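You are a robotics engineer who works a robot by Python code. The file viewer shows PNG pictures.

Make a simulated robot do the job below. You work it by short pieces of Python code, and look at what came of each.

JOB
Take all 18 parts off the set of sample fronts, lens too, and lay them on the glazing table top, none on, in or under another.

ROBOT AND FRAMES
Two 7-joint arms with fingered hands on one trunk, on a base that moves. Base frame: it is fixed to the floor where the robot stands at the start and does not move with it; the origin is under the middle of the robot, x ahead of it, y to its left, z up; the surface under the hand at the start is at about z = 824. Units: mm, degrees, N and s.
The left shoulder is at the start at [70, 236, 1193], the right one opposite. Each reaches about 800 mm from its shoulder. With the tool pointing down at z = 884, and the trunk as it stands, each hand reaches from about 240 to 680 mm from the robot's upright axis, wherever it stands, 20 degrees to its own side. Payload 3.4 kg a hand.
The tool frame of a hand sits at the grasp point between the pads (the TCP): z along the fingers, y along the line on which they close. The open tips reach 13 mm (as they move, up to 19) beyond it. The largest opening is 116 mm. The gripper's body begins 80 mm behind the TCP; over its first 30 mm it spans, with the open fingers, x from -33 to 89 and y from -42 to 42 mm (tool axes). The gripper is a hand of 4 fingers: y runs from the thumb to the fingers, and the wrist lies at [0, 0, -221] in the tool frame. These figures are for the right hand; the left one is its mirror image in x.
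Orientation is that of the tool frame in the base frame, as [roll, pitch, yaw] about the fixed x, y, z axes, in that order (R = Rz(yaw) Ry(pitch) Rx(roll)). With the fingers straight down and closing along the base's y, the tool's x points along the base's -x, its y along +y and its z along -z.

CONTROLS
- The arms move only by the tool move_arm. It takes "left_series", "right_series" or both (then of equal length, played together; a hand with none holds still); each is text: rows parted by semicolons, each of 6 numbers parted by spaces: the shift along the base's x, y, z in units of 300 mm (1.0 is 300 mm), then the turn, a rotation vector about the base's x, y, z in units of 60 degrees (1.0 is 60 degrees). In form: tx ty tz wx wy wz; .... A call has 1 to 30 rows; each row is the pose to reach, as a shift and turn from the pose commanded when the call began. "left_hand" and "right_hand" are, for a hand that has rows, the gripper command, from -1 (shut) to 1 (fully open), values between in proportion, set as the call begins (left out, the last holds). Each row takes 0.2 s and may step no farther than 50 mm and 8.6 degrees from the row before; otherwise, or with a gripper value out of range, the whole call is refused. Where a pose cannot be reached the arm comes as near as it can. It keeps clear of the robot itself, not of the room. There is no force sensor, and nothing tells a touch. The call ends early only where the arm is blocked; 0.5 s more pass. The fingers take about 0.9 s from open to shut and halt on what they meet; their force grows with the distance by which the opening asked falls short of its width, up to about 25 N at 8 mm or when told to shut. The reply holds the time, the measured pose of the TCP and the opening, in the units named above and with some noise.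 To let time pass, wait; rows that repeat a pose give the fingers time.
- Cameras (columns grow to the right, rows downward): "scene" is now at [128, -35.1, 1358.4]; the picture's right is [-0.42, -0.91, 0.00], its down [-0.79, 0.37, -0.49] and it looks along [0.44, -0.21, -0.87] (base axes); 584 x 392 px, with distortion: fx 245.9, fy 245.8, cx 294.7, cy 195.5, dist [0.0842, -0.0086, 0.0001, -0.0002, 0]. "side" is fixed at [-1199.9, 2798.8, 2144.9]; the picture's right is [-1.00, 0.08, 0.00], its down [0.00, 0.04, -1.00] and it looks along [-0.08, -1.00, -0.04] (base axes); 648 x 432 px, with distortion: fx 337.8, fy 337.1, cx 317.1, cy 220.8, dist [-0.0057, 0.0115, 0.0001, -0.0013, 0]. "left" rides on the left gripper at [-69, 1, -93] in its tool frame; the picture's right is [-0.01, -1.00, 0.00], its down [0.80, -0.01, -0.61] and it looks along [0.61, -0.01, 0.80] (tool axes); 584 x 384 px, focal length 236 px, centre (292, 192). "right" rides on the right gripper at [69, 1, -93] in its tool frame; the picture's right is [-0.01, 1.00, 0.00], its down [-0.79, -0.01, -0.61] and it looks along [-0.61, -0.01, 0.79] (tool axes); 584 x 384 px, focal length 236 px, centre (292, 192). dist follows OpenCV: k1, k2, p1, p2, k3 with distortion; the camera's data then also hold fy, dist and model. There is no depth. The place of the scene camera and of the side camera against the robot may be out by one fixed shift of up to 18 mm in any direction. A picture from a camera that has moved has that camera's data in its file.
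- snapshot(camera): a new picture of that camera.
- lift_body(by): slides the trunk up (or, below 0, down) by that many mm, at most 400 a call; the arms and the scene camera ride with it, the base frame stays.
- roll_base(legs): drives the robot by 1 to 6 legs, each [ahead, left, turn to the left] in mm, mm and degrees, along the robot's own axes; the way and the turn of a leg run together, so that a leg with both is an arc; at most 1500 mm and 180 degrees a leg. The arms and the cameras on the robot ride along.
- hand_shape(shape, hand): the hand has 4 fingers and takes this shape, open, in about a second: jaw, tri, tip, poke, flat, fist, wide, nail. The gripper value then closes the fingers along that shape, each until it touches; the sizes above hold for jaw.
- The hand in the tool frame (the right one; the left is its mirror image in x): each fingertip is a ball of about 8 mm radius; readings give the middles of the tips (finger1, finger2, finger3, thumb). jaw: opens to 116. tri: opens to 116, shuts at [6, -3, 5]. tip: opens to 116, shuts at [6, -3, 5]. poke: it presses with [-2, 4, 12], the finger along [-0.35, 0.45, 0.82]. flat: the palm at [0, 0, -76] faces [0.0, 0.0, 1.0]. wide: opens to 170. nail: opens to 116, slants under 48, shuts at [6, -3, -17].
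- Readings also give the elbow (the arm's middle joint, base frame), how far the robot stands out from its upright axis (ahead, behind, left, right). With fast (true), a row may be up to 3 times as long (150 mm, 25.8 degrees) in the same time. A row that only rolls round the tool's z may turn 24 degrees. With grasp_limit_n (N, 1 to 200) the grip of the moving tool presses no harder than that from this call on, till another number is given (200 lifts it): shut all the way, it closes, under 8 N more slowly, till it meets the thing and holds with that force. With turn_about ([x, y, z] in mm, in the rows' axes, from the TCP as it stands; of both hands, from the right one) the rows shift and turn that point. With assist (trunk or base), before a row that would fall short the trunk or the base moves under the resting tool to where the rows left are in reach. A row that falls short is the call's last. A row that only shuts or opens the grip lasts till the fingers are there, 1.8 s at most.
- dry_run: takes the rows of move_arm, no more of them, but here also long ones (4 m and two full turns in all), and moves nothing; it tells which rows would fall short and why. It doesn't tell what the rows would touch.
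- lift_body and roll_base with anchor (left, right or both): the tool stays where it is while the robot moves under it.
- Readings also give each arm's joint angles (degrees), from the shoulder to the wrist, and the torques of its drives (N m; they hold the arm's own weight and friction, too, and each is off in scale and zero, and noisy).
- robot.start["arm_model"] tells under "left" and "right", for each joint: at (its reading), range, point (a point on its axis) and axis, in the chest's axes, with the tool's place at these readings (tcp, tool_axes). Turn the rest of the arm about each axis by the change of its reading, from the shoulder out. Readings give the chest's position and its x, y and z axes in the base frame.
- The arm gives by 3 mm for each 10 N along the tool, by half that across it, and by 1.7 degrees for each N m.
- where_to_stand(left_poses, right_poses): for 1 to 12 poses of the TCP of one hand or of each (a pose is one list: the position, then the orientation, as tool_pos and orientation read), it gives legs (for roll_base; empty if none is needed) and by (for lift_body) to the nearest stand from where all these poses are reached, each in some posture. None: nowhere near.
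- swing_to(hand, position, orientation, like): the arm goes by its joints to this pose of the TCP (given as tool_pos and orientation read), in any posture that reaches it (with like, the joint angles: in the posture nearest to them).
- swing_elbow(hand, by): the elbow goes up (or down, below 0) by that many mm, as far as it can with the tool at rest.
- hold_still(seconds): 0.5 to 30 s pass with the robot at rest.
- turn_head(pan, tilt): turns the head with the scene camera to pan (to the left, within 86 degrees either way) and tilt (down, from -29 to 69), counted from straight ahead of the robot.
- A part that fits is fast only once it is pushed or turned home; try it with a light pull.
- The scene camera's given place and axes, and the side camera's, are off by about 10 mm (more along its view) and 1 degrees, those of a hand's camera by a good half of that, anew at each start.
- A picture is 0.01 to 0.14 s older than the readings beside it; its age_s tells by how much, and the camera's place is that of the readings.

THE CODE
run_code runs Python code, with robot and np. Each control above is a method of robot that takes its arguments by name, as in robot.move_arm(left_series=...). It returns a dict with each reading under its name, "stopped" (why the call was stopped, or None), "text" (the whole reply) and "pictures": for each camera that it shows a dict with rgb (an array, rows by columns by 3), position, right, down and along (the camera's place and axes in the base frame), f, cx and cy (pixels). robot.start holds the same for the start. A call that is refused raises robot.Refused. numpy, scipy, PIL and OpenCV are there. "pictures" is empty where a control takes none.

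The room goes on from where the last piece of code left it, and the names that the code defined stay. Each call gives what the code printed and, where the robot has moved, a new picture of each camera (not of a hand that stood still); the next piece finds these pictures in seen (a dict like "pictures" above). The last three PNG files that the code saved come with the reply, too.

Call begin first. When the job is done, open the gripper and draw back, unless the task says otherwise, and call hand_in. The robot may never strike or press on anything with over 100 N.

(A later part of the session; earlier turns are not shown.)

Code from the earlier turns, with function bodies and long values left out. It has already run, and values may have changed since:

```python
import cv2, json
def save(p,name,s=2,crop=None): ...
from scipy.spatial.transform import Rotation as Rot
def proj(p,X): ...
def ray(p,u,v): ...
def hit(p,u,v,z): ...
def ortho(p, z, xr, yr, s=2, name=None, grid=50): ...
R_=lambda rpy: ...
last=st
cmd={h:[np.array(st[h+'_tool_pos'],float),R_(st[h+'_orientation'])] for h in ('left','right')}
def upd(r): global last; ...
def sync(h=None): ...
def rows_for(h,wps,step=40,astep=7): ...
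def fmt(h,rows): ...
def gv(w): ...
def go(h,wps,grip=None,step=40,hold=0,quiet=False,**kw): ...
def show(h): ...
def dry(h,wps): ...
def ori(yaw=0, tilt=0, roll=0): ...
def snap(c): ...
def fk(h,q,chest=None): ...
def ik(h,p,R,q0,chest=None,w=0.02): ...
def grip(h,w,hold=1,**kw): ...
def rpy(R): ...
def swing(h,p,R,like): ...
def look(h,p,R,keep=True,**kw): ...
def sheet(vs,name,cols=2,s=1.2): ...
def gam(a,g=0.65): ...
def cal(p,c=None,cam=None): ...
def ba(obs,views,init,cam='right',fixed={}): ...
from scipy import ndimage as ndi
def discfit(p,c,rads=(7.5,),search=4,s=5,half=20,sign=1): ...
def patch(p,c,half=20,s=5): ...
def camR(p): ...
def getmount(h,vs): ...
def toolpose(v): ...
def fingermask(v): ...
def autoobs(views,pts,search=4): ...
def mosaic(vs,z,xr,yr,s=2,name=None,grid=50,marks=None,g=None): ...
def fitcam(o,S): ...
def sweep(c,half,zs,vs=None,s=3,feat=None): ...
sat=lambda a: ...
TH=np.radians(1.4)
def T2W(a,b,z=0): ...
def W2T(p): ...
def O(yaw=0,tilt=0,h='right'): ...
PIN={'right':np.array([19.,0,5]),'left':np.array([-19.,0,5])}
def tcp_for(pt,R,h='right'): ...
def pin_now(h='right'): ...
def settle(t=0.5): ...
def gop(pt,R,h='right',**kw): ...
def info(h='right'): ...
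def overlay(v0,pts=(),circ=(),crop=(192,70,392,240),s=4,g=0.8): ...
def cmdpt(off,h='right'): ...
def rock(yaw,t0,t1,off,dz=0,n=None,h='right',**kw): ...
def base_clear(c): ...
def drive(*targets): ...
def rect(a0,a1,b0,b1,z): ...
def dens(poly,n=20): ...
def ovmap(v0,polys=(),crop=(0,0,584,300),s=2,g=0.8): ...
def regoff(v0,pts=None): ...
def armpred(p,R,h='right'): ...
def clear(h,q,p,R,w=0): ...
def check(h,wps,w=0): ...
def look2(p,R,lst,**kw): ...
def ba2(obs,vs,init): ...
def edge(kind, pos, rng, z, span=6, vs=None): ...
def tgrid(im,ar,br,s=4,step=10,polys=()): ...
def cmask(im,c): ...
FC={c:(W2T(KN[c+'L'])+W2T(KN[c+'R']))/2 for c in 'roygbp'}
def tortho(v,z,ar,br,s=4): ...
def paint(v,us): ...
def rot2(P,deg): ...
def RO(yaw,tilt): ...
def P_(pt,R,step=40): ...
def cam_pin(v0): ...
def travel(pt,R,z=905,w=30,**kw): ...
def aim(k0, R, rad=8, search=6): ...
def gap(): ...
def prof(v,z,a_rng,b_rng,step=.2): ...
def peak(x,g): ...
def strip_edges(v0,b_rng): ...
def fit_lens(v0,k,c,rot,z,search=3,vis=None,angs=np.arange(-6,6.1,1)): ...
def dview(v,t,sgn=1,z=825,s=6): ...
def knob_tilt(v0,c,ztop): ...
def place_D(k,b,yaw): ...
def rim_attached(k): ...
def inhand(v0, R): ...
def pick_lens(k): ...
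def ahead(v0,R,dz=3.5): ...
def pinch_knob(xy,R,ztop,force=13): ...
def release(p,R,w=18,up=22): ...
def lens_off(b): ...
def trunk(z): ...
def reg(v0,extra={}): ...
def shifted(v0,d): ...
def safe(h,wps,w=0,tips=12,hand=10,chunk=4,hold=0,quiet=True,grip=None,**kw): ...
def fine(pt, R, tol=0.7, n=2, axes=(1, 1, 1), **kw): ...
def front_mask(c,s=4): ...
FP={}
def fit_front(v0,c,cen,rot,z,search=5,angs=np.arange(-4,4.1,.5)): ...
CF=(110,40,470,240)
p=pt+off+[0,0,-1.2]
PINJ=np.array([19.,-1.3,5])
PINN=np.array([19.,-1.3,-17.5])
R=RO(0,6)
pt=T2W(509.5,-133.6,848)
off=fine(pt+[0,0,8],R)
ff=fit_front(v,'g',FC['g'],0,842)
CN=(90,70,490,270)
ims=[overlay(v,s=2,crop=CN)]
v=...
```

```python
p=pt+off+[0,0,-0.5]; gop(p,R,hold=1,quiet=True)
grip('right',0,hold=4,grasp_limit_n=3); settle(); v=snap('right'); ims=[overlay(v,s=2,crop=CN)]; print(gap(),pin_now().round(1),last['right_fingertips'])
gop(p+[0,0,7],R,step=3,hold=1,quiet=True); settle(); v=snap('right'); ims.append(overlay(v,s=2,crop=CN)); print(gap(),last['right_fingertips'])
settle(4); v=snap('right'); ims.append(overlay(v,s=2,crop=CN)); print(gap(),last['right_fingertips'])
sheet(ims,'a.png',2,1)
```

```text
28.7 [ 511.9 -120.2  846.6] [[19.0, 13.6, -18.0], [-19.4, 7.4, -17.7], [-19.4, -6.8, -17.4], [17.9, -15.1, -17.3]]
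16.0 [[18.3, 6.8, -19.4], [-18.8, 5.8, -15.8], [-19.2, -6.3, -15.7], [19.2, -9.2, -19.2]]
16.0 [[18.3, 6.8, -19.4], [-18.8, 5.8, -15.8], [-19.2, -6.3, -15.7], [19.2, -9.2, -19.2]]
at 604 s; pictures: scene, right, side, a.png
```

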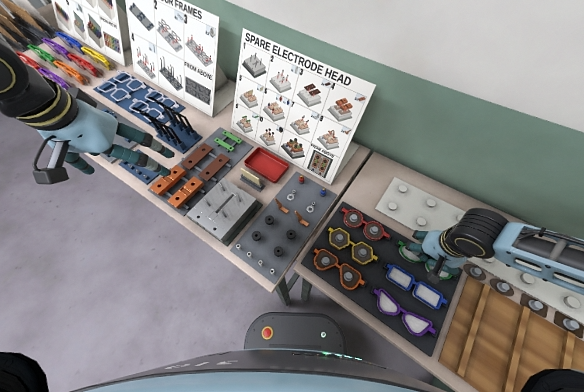

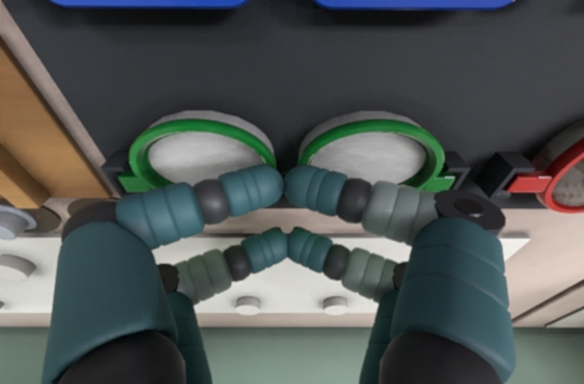

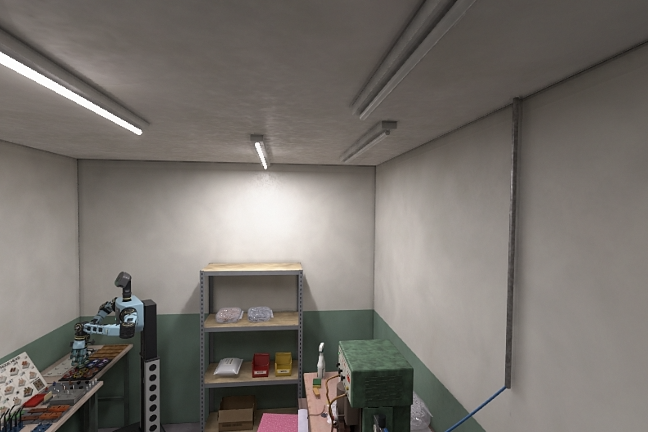

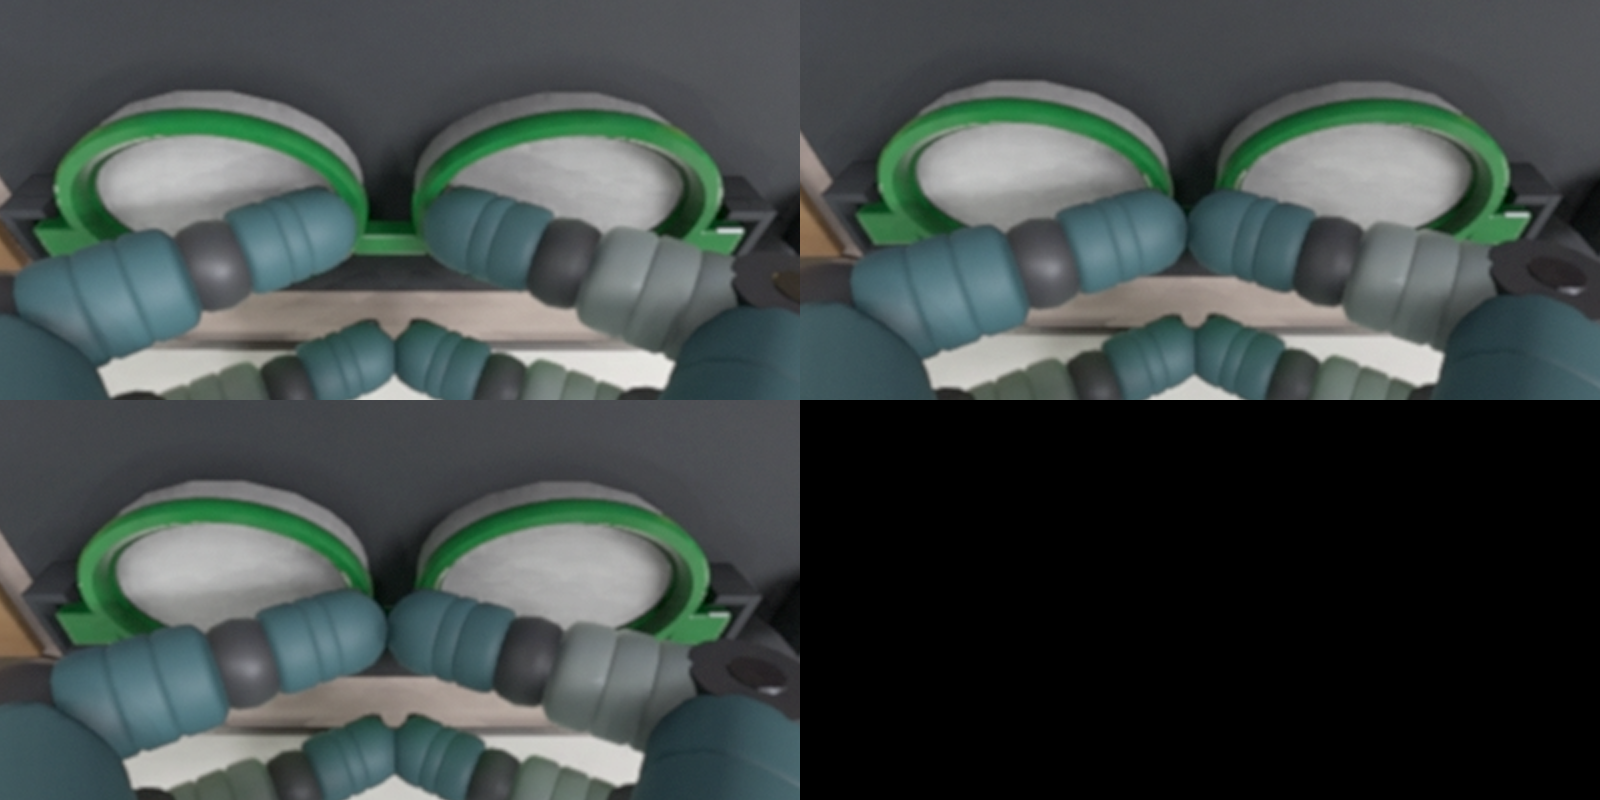

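```python
gop(p+[0,0,3],R,step=2,quiet=True); grip('right',28,hold=3); gop(p+[0,0,45],R,step=8,hold=1,quiet=True)
settle(); v=snap('right'); print(fit_front(v,'g',FC['g'],0,842))
r=upd(robot.hand_shape(shape='jaw',hand='right'))
PINC=np.array([0.,-1.3,5]); PIN['right']=PINC
CO=(60,40,520,290)
def hover_front(c,yaw,w,cen=None,rot=0,z=842):
    cen=FC[c] if cen is None else cen
    R=RO(yaw,0); travel(T2W(cen[0],cen[1],z+38),R,z=895,grip=gv(w+30),w=w+30); settle(); v=snap('right')
    ff=fit_front(v,c,cen,rot,z); print('front',ff,'map',np.round(cen,1)); return ff,R,v
ff,R,v=hover_front('b',90,50)
pt=T2W(*ff[1],842.3); gop(pt+[0,0,14],R,step=12,hold=1,quiet=True,grip=gv(52)); off=fine(pt+[0,0,14],R); ims=[overlay(snap('right'),s=1,crop=CO)]
gop(pt+off,R,step=3,hold=1,quiet=True); settle(); v=snap('right'); ims.append(overlay(v,s=1,crop=CO)); print(cam_pin(v).round(1),pin_now().round(1),last['right_fingertips'],last['right_joint torques'])
sheet(ims,'a.png',2,1.7)
```

```text
(0.87, array([ 509.98497133, -134.08273602]), 0.0)
front (0.89, array([ 438.12749612, -135.12273134]), 0.0) map [ 435.6 -133.6]
[ 442.4 -124.8  842.2] [ 442.1 -124.3  841.8] [[19.1, 34.2, 4.4], [-19.4, 34.8, 4.8], [-18.6, -34.2, 3.8], [19.4, -34.1, 3.7]] [3.54, 5.27, 3.05, 3.05, 0.07, 0.0, 0.15]
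at 619 s; pictures: scene, right, side, a.png
```

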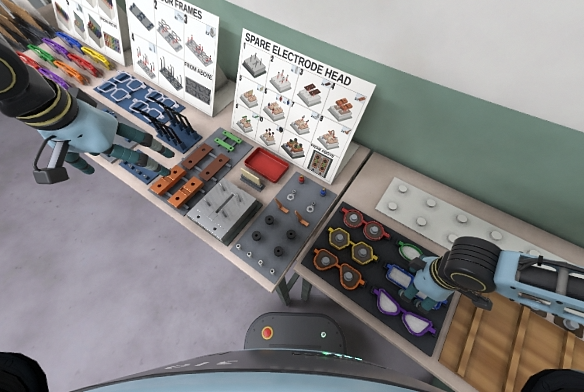

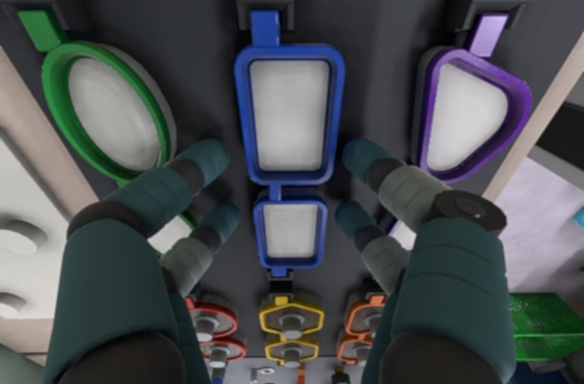

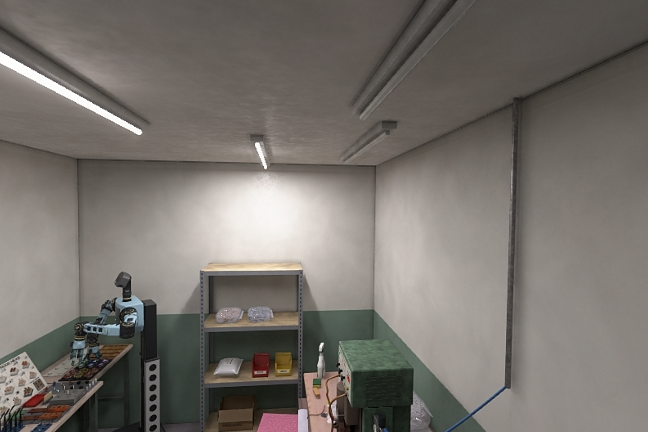

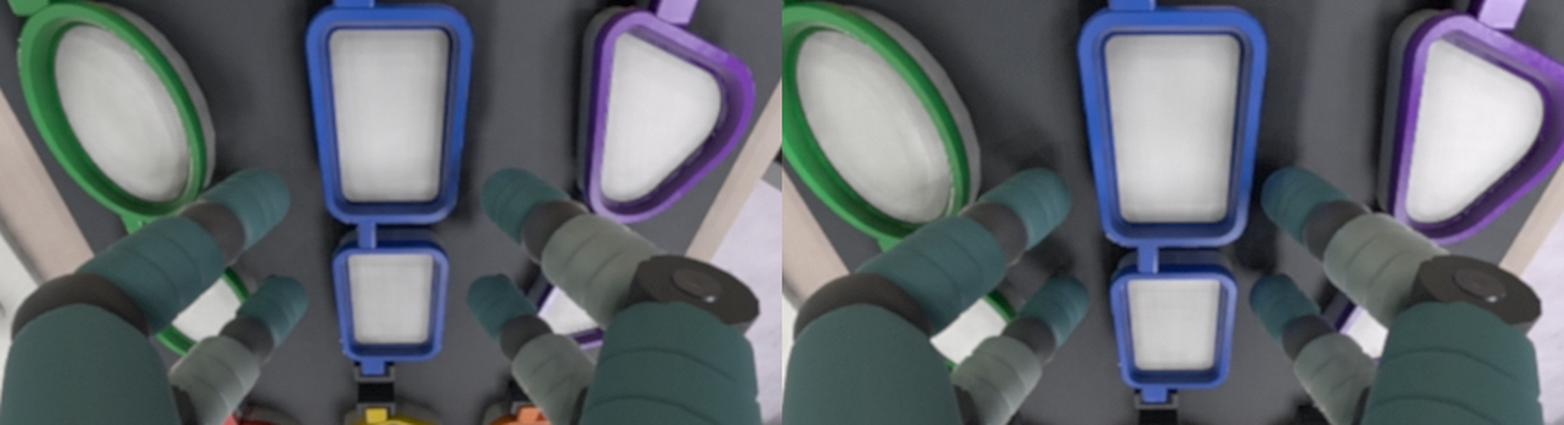

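```python
def centre_on(c,rot,R,z=842,goal=(0,0),n=3,tol=0.8,axes=(1,1)):
    for i in range(n):
        settle(); v=snap('right'); t=W2T(cam_pin(v)); ff=fit_front(v,c,t-rot2(np.array([goal]),rot)[0],rot,z,search=6); e=(ff[1]+rot2(np.array([goal]),ff[2])[0]-t)*axes
        print('  centre',ff[0],ff[2],e.round(1))
        if np.linalg.norm(e)<tol: break
        gop(cmdpt(PIN['right'])+T2W(*e),R,hold=1,quiet=True)
    return ff
def gaps():
    t=last['right_fingertips']; return round(t[0][1]-t[3][1],1),round(t[1][1]-t[2][1],1)
centre_on('b',0,R); p=cmdpt(PIN['right'])
grip('right',0,hold=4,grasp_limit_n=6); settle(); ims=[overlay(snap('right'),s=1,crop=CO)]; print(gaps(),last['right_fingertips'])
gop(p+[0,0,6],R,step=2,hold=1,quiet=True); settle(); ims.append(overlay(snap('right'),s=1,crop=CO)); print(gaps())
gop(p+[0,0,18],R,step=4,hold=1,quiet=True); settle(2); ims.append(overlay(snap('right'),s=1,crop=CO)); print(gaps(),last['right_fingertips'])
sheet(ims,'a.png',3,1.15)
```

```text
centre 0.86 0.5 [-2.   0.5]
  centre 0.86 0.0 [0.  0.5]
(53.0, 52.5) [[18.4, 26.6, 4.2], [-18.9, 26.7, 5.2], [-18.5, -25.8, 5.5], [18.7, -26.4, 3.7]]
(53.0, 52.5)
(53.0, 53.2) [[18.4, 26.6, 4.2], [-18.9, 26.7, 5.2], [-18.8, -26.5, 4.3], [18.7, -26.4, 3.7]]
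at 627 s; pictures: scene, right, side, a.png
```

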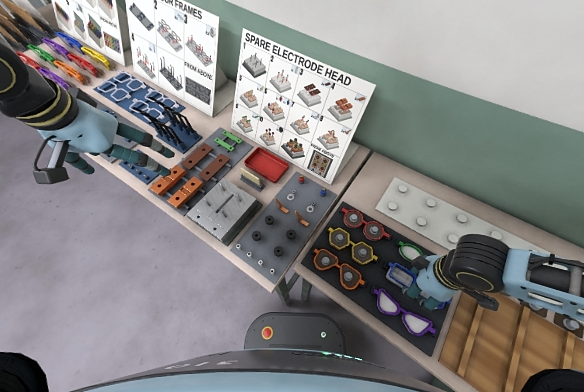

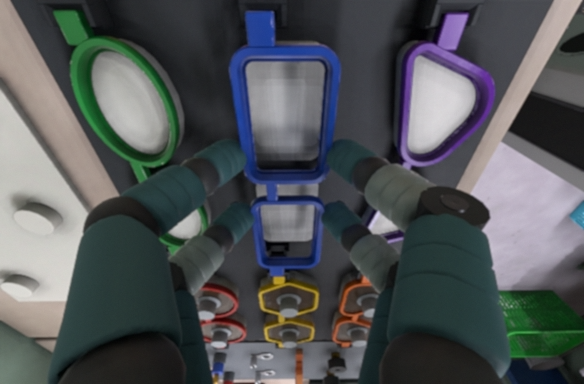

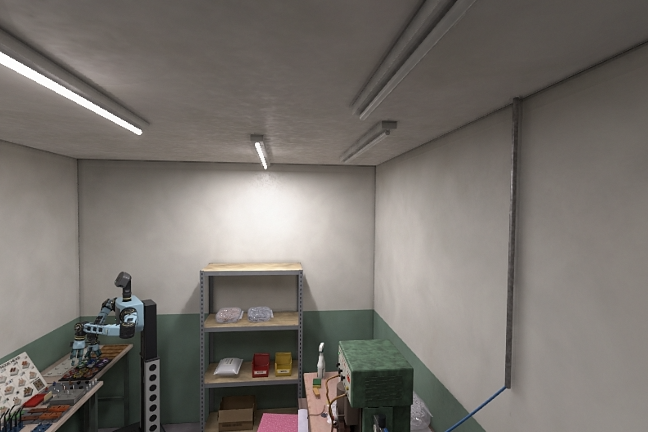

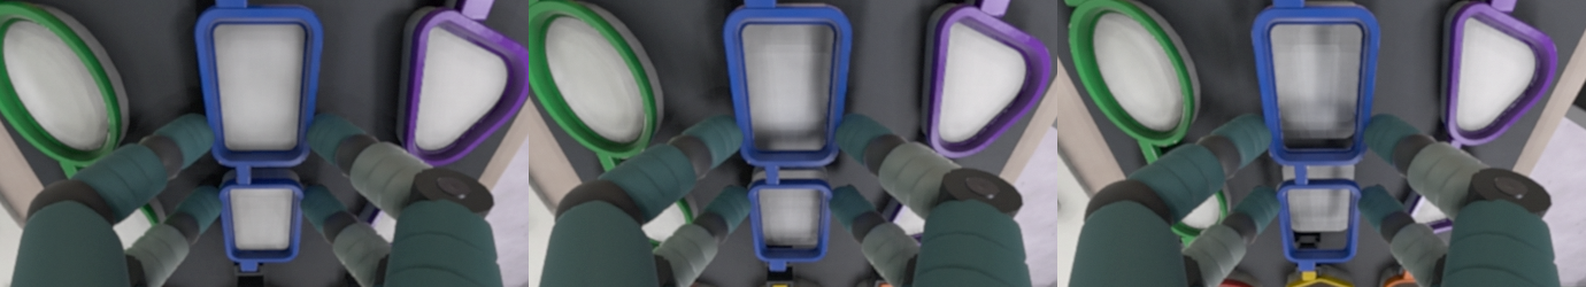

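```python
ST=(490,-313)
pt=T2W(*ST,836); travel(pt+[0,0,14],R,z=885,w=53); off=fine(pt+[0,0,12],R); v=snap('right'); print(off.round(1))
ims=[overlay(v,s=1,crop=CO)]
for z in (3,1.5,0,-1.5):
    gop(pt+off+[0,0,z],R,step=3,hold=1,quiet=True); settle(); v=snap('right'); print(836+z,cam_pin(v)[2].round(1),pin_now()[2].round(1),last['right_joint torques'],gaps())
ims.append(overlay(v,s=1,crop=CO)); sheet(ims,'a.png',2,1.5)
save(tgrid(tortho(cal(v),833,(440,560),(-400,-240),4),(440,560),(-400,-240),4),'b.png',1)
```

```text
[-0.6  0.5 -0.5]
839 839.9 838.4 [2.24, 8.6, 2.09, 0.87, 0.1, 0.02, 0.12] (11.3, 11.8)
837.5 837.1 836.9 [2.1, 8.75, 2.04, 0.64, 0.08, 0.0, 0.15] (11.3, 11.8)
836 835.7 835.3 [2.47, 9.23, 2.23, 1.24, 0.03, -0.01, 0.16] (11.3, 11.8)
834.5 835.2 834.4 [2.19, 9.06, 2.03, 0.85, 0.06, 0.01, 0.15] (11.3, 11.8)
at 638 s; pictures: scene, right, side, a.png, b.png
```

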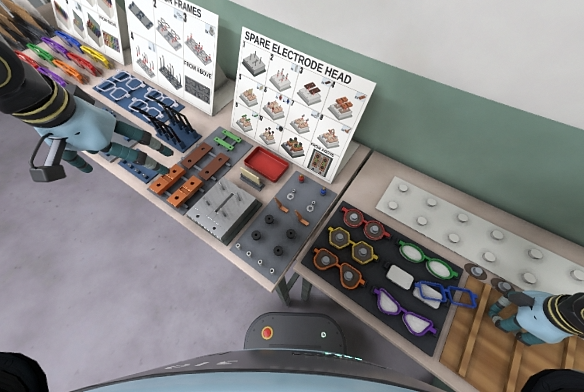

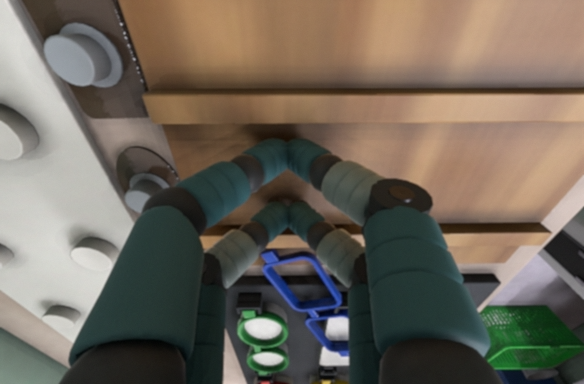

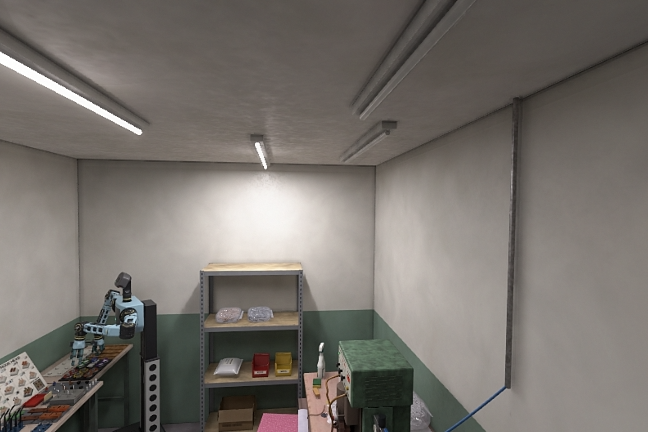

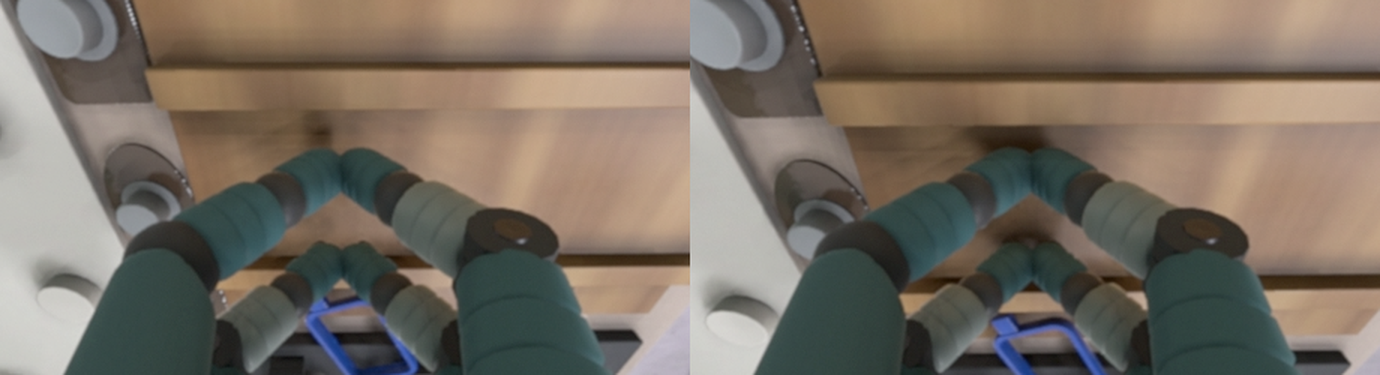

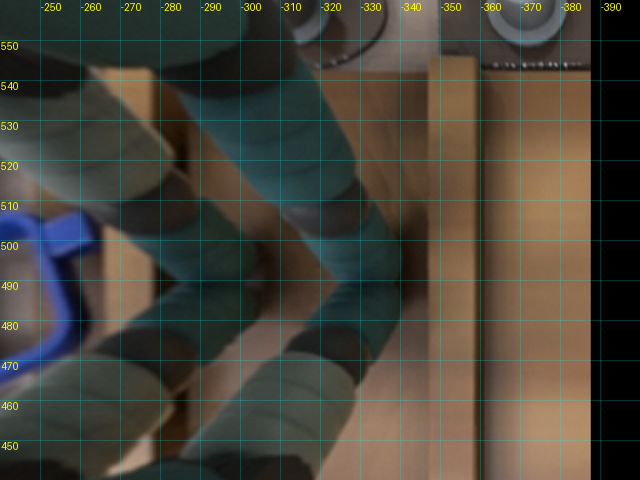

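```python
gop(pt+[0,0,50],R,step=10,quiet=True)
vs=[]
for pos,yaw,tilt in [((470,-215,905),90,-5),((485,-195,900),0,0),((460,-170,905),-70,-5)]:
    travel(T2W(*pos),RO(yaw,tilt),z=900,grip=gv(90),w=90); settle(); vs.append(snap('right'))
sheet(vs,'a.png',2,1.2)
def fit_front3(vs,c,x0):
    P=FP[c][::6]; P=np.c_[P,np.zeros(len(P))]
    D=[]
    for v0 in vs:
        v=cal(v0); m=cmask(v['rgb'],c).astype(np.float32); D.append((v,m))
    def pts(x): 
        Q=Rot.from_euler('ZYX',x[3:6],degrees=True).apply(P)+x[:3]; return np.c_[Q[:,0]*np.cos(TH)-Q[:,1]*np.sin(TH),Q[:,0]*np.sin(TH)+Q[:,1]*np.cos(TH),Q[:,2]]
    from scipy.optimize import minimize
    x=np.array(x0,float)
    for sg in (6,3,1.5):
        M=[ndi.gaussian_filter(m,sg) for v,m in D]
        def f(x):
            X=pts(x); return -sum(ndi.map_coordinates(Mi,np.nan_to_num(proj(v,X),nan=-9).T[::-1],order=1).mean() for (v,m),Mi in zip(D,M))/len(D)
        r=minimize(f,x,method='Powell',options=dict(xtol=.05,ftol=1e-4)); x=r.x
    return x,-r.fun,pts(x)
ff=fit_front(vs[0],'b',np.array([465,-190.]),25,840,search=14,angs=np.arange(-16,16.1,2)); print(ff)
x,sc,X=fit_front3(vs,'b',[*ff[1],840,ff[2],0,0]); print(x.round(1),sc)
sheet([overlay(v,pts=X[::25],s=1,crop=(0,0,584,384)) for v in vs],'a.png',2,1.2)
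```

```text
(0.81, array([ 463., -200.]), 27.0)
[ 462.7 -200.3  836.8   29.7   16.2    7.4] 0.862257
at 651 s; pictures: scene, right, side, a.png
```

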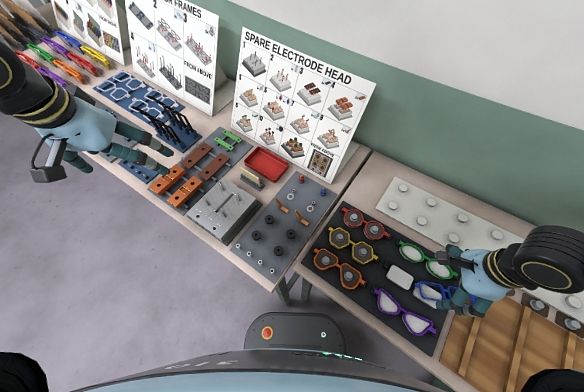

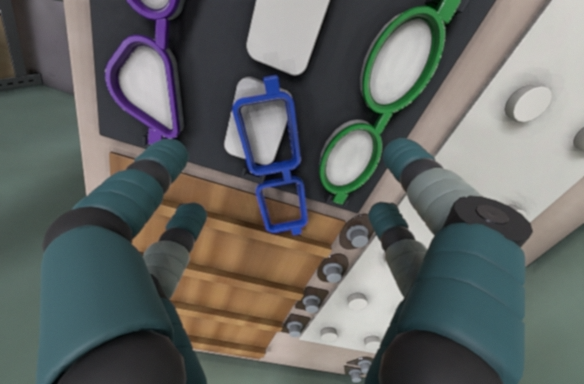

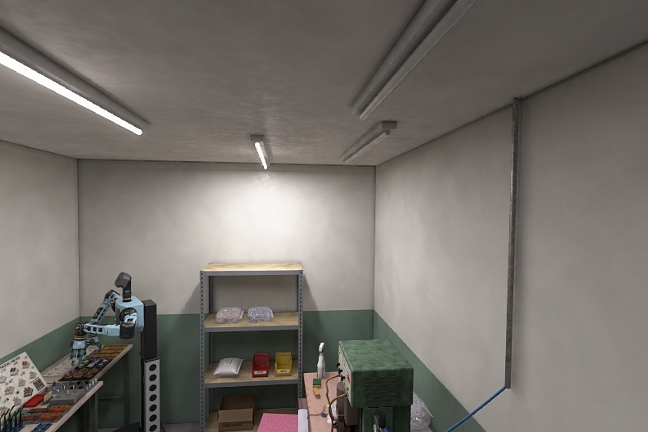

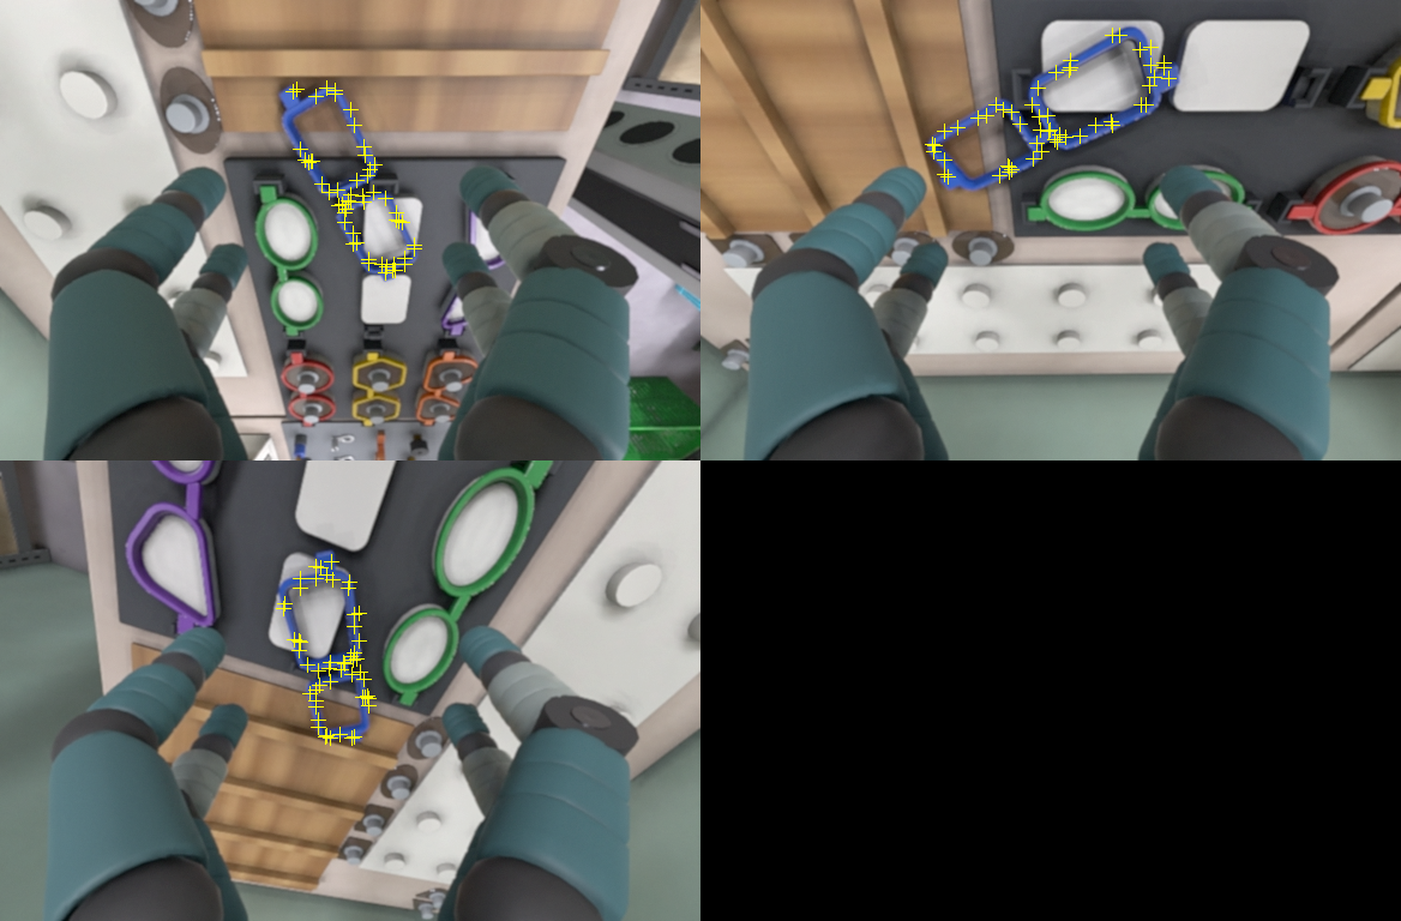

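```python
for pos,yaw,tilt in [((470,-215,880),-60,20),((480,-200,880),25,22),((455,-190,880),115,22)]:
    travel(T2W(*pos),RO(yaw,tilt),z=890,grip=gv(90),w=90); settle(); vs.append(snap('right'))
x,sc,X=fit_front3(vs[3:]+vs[:2],'b',x); print(x.round(1),sc)
sheet([overlay(v,s=2,crop=(110,10,480,230),g=.7) for v in vs[3:]],'a.png',2,1)
```

```text
[ 463.2 -200.   838.    29.2   13.3    7.1] 0.8111063
at 666 s; pictures: scene, right, side, a.png
```

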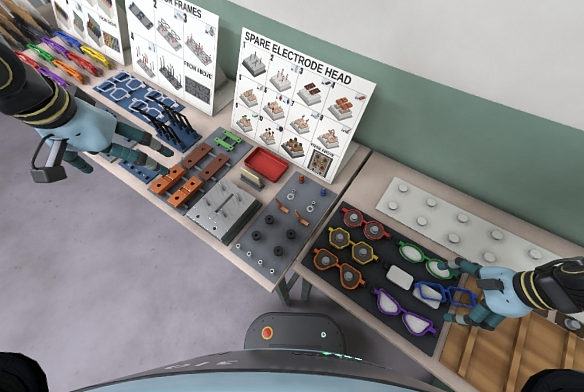

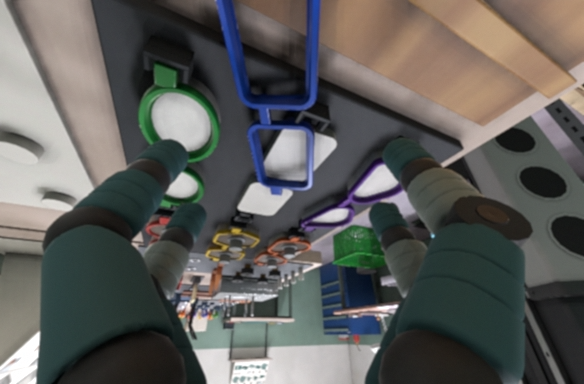

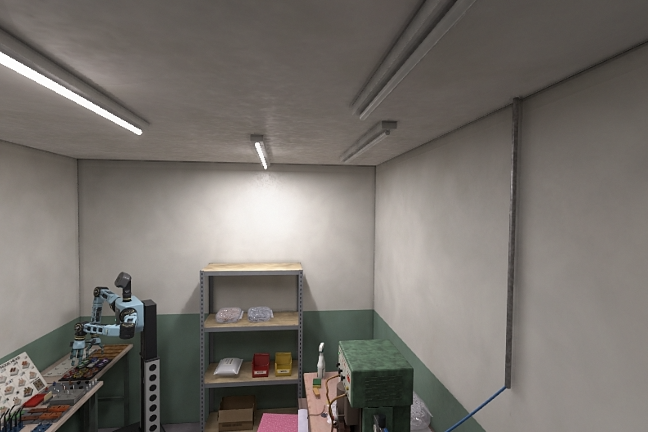

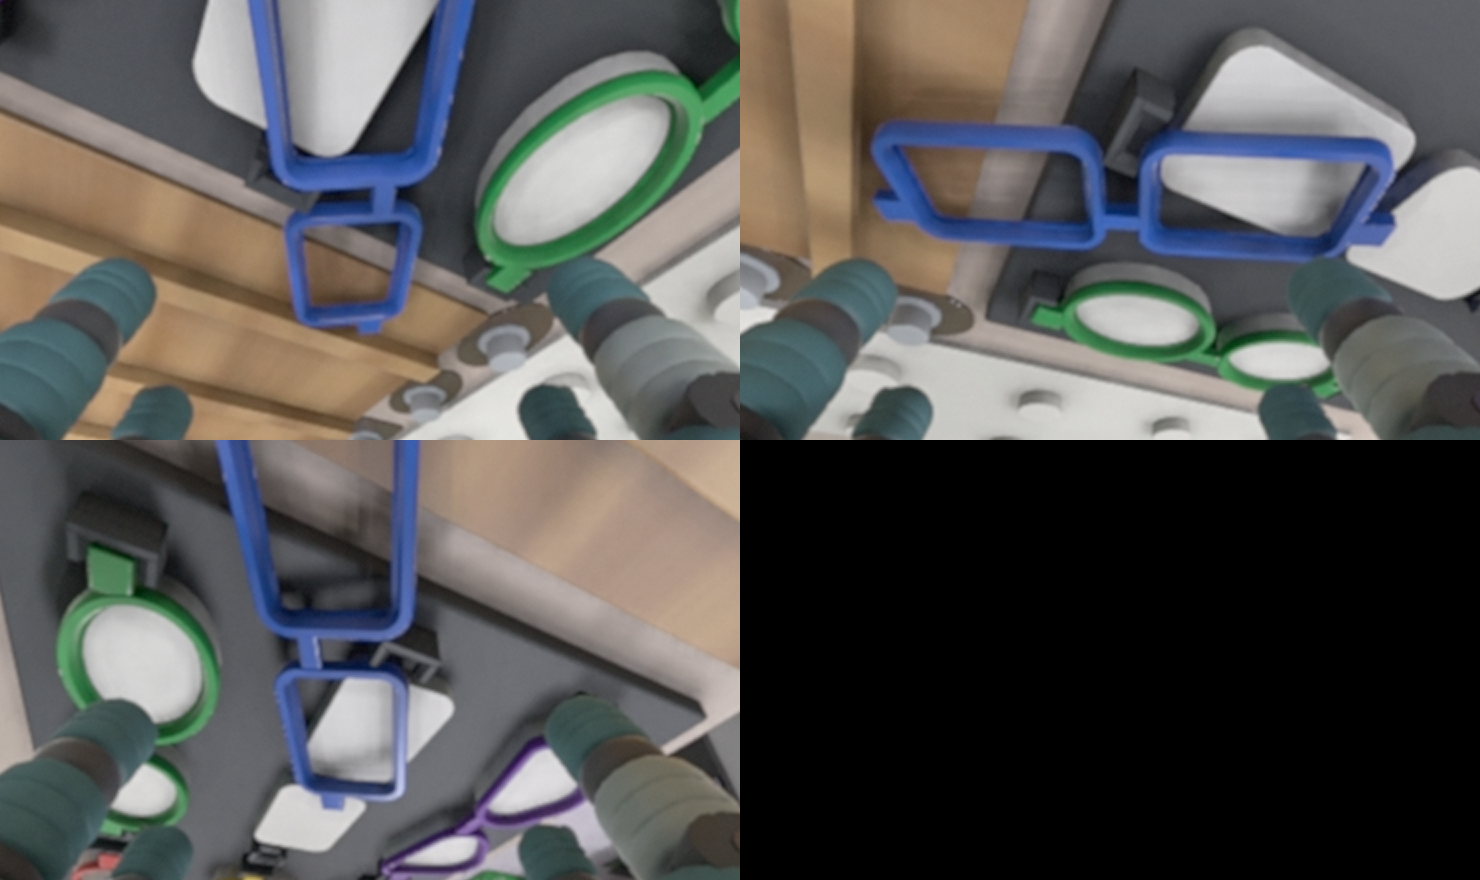

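```python
def sweep2(vlist,c,half,zs,feat,s=3):
    use=[]
    for v0 in vlist:
        v=cal(v0); cs=np.array([[c[0]+i*half,c[1]+j*half,zs[len(zs)//2]] for i in(-1,0,1) for j in(-1,0,1)]); u=proj(v,cs)
        if np.isfinite(u).all() and (u>3).all() and (u[:,0]<580).all() and (u[:,1]<330).all(): use.append(v)
    return use
# side-on rectification of the near wall of the green right rim and the blue pedestal
def vortho(v,p0,p1,zr,s=12):
    p0,p1=T2W(*p0),T2W(*p1); L=np.linalg.norm(p1-p0); t=np.arange(0,L,1/s)/L; z=np.arange(zr[1],zr[0],-1/s)
    X=(p0+(p1-p0)*t[:,None])[None]+np.array([0,0,1.])*z[:,None,None]; u=np.nan_to_num(proj(v,X),nan=-9).astype(np.float32)
    im=gam(cv2.remap(v['rgb'],u[...,0],u[...,1],cv2.INTER_CUBIC),.65).copy()
    for zz in range(zr[0],zr[1],2): y=int((zr[1]-zz)*s); cv2.line(im,(0,y),(25,y),(255,255,0),1); cv2.putText(im,str(zz),(27,y+4),0,.4,(255,255,0))
    return im
R=RO(0,35); travel(T2W(470,-100,875),R,z=885,grip=gv(90),w=90); settle(); v1=snap('right'); d,n=reg(v1); print(d.round(1),n)
safe('right',[P_(T2W(500,-100,868),RO(0,40),15)],w=90,hold=1); settle(); v2=snap('right'); print(reg(v2))
R=RO(0,0); travel(T2W(470,-100,885),R,z=885,w=90); settle(); v3=snap('right'); print(reg(v3),fit_front(v3,'g',FC['g'],0,842))
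sheet([vortho(cal(v1),(415.5,-80),(415.5,-120),(822,850)),vortho(cal(v1),(488.5,-80),(488.5,-120),(822,850)),vortho(cal(v2),(488.5,-80),(488.5,-120),(822,850))],'a.png',3,1)
save(tgrid(gam(tortho(cal(v3),839,(400,540),(-250,-50),5),.7),(400,540),(-250,-50),5),'b.png',1)
```

```text
[0. 0. 0.] 0
(array([0., 0., 0.]), 0)
(array([0., 0., 0.]), 0) (0.74, array([ 507.98497133, -133.58273602]), 0.0)
at 677 s; pictures: scene, right, side, a.png, b.png
```

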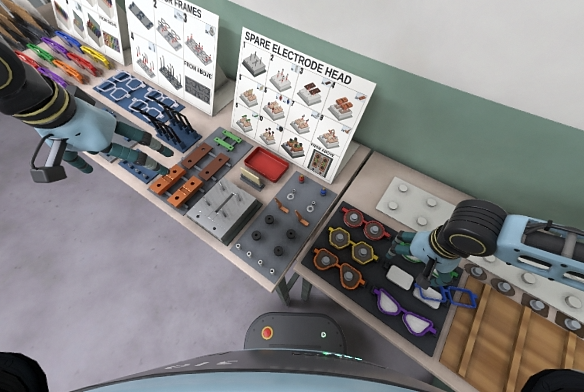

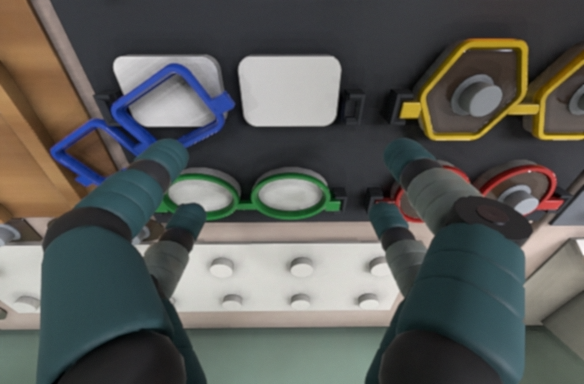

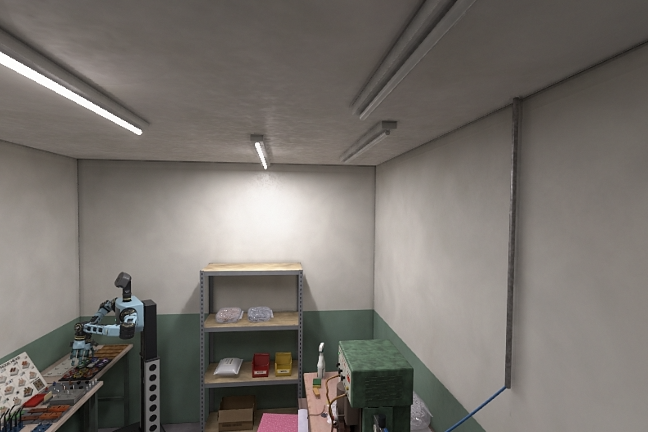

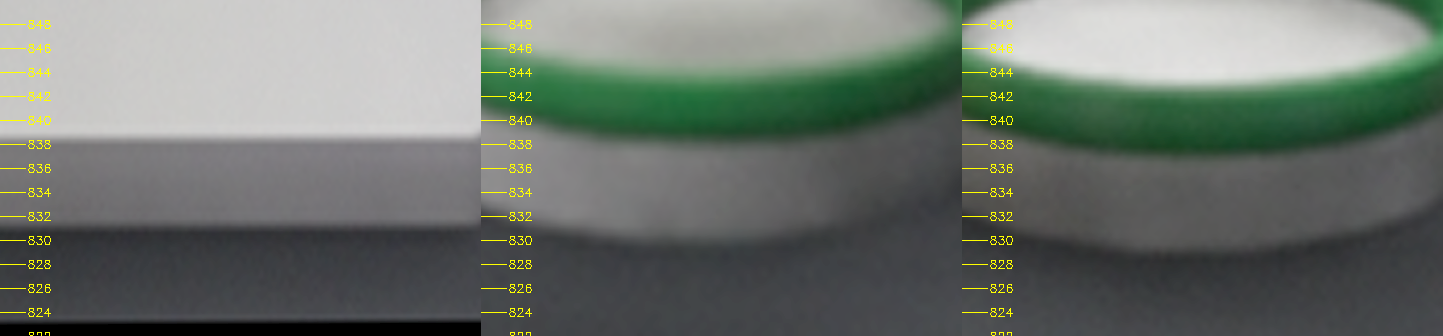

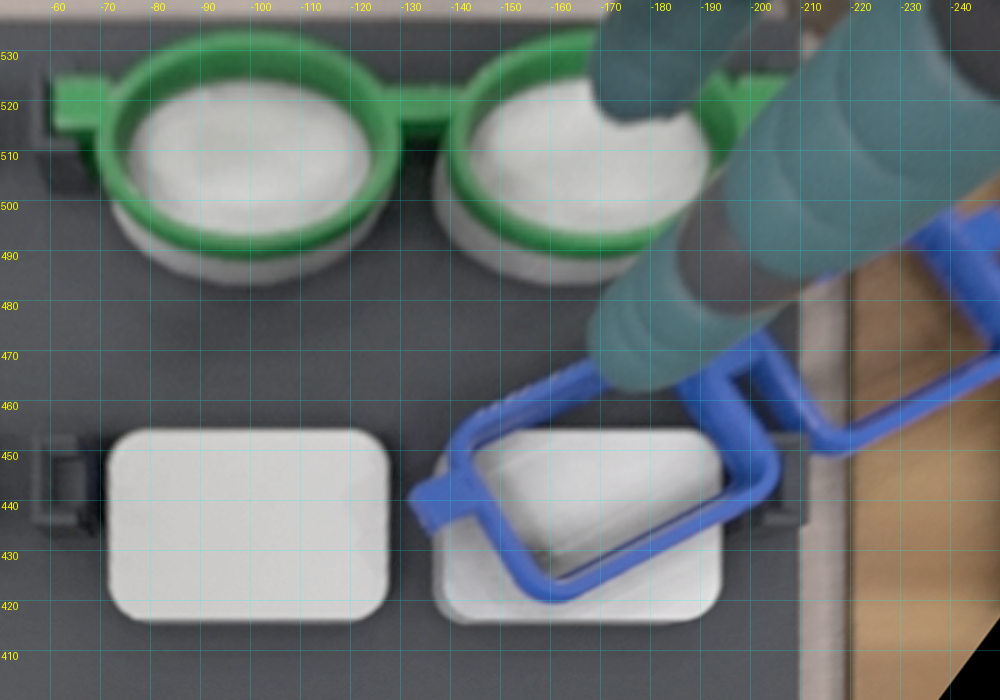

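```python
PIN['right']=PINJ
def loc(x,l): q=Rot.from_euler('ZYX',x[3:6],degrees=True).apply([l[0],l[1],l[2] if len(l)>2 else 0])+x[:3]; return T2W(*q)
m=loc(x,(-18.3,34,2)); print(W2T(m).round(1),m[2].round(1))
R=RO(29,25); pt=np.array([m[0],m[1],868.]); travel(pt,R,z=885,grip=gv(10)); off=fine(pt,R); v=snap('right'); print(off.round(1),last['right_fingertips'])
x2,sc,X=fit_front3([v],'b',x); print(x2.round(1),sc)
ims=[overlay(v,s=2,crop=(110,10,480,230),g=.7,pts=[m,cam_pin(v)])]
for z in (857,852.5):
    pt[2]=z; gop(pt+off,R,step=2.5,hold=1,quiet=True); settle(); v=snap('right'); ims.append(overlay(v,s=2,crop=(110,10,480,230),g=.7)); print(z,cam_pin(v)[2].round(1),pin_now()[2].round(1),last['right_joint torques'])
sheet(ims,'a.png',2,1)
```

```text
[ 432.6 -178.8] 848.3
[ 0.3  1.7 -1. ] [[19.4, 13.4, 5.1], [-19.0, 13.0, 3.6], [-19.3, -13.0, 3.5], [18.9, -13.4, 3.3]]
[ 464.9 -199.5  836.5   28.7   11.4    5.6] 0.79968995
857 856.3 856.8 [2.04, 6.36, 1.34, 3.17, -0.13, -0.03, 0.15]
852.5 851.9 852.1 [1.54, 6.05, 1.45, 3.2, -0.16, -0.05, 0.14]
at 685 s; pictures: scene, right, side, a.png
```

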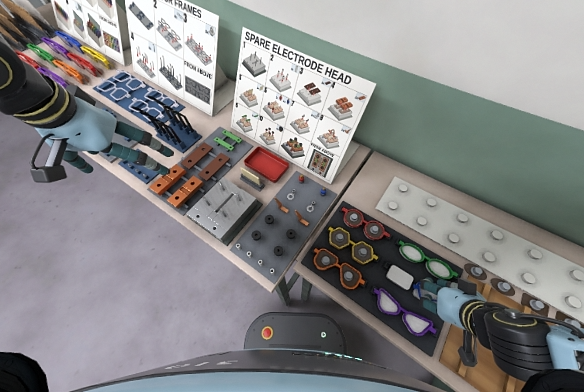

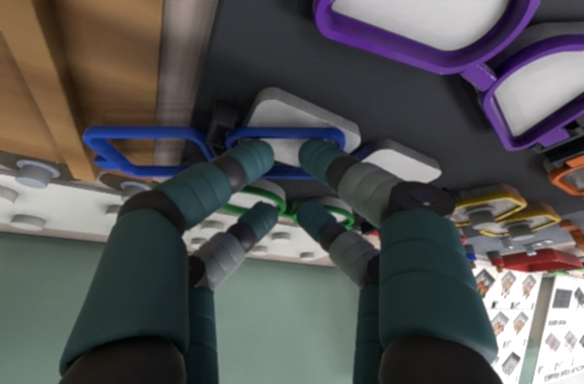

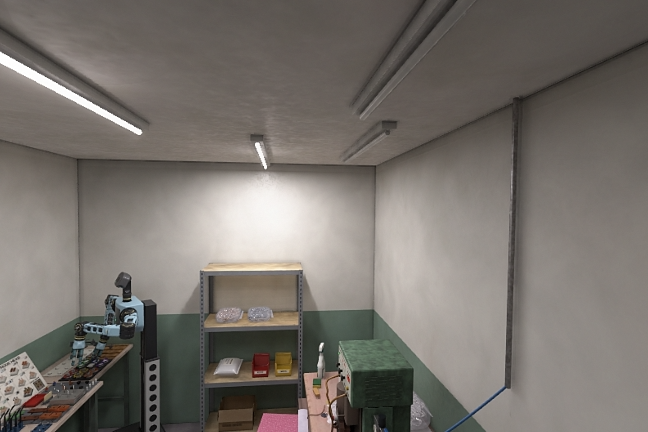

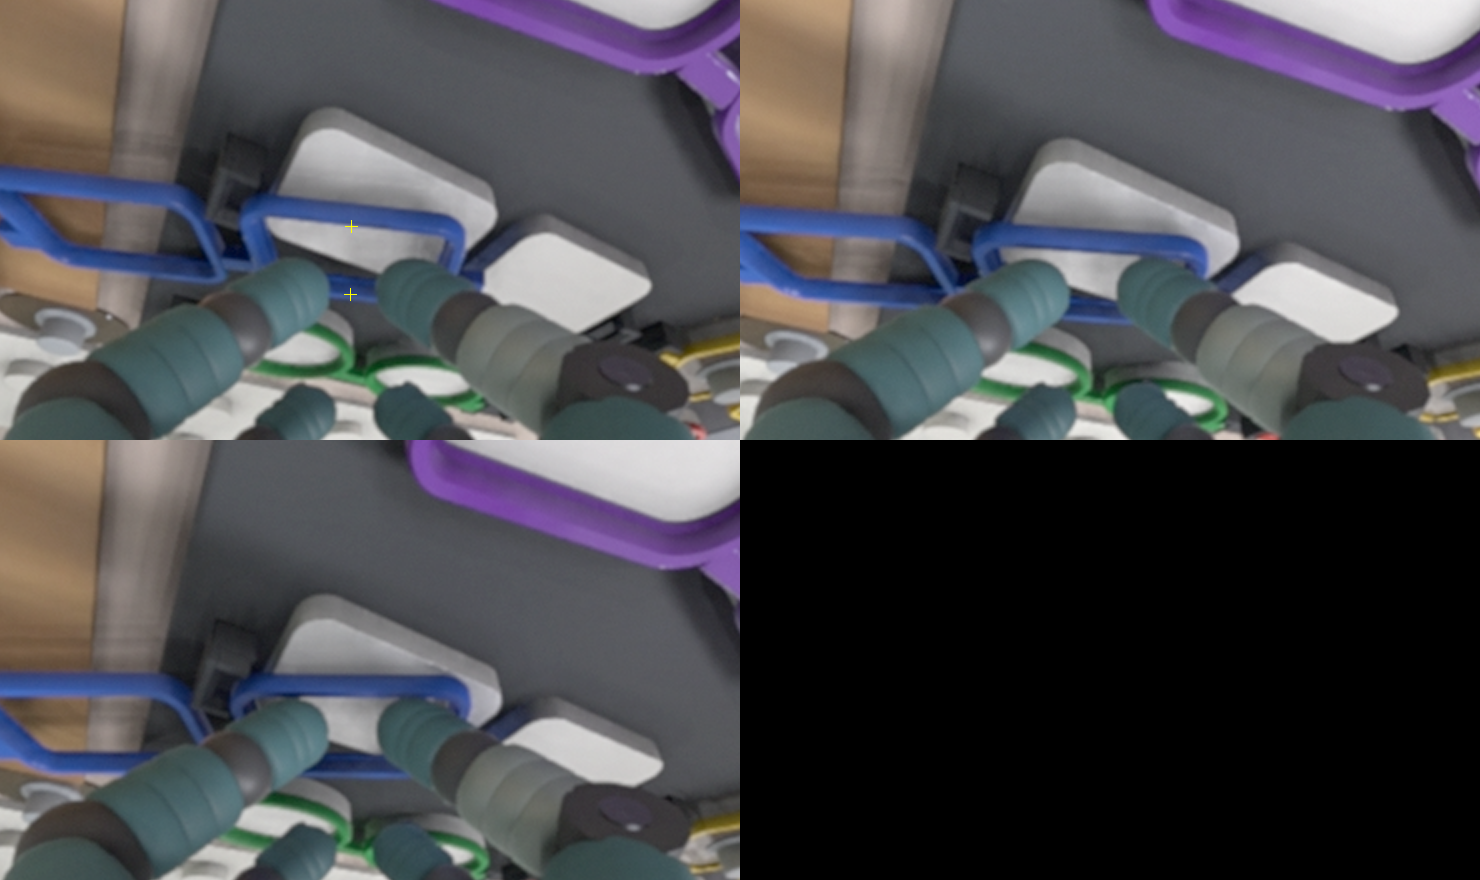

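```python
CB=(70,10,510,230)
pt[2]=850.3; gop(pt+off,R,step=2,hold=1,quiet=True); settle(); v=snap('right'); print(cam_pin(v)[2].round(1),last['right_joint torques']); ims=[overlay(v,s=2,crop=CB,g=.7)]
print(fit_front3([v],'b',[464,-200,841,29,0,0])[:2])
p0=cmdpt(PIN['right']); p1=T2W(423,-132,p0[2])+[off[0],off[1],0]
for f in (0.3,):
    go('right',[P_(p0+(p1-p0)*g,RO(29-29*g,25),3) for g in np.linspace(0,f,7)[1:]],hold=1,quiet=True); settle(); v=snap('right'); ims.append(overlay(v,s=2,crop=CB,g=.7)); print(W2T(cam_pin(v)).round(1),cam_pin(v)[2].round(1),last['right_joint torques'])
sheet(ims,'a.png',2,.9)
```

```text
851.6 [1.64, 6.55, 1.04, 3.29, -0.02, 0.01, 0.11]
(array([ 4.64857748e+02, -2.00003388e+02,  8.39100612e+02,  2.93423627e+01,
        4.21832618e-02, -2.47009186e-01]), np.float32(0.55893904))
[ 429.1 -164.8] 851.5 [2.24, 4.85, 1.55, 4.46, -0.17, 0.67, 0.18]
at 689 s; pictures: scene, right, side, a.png
```

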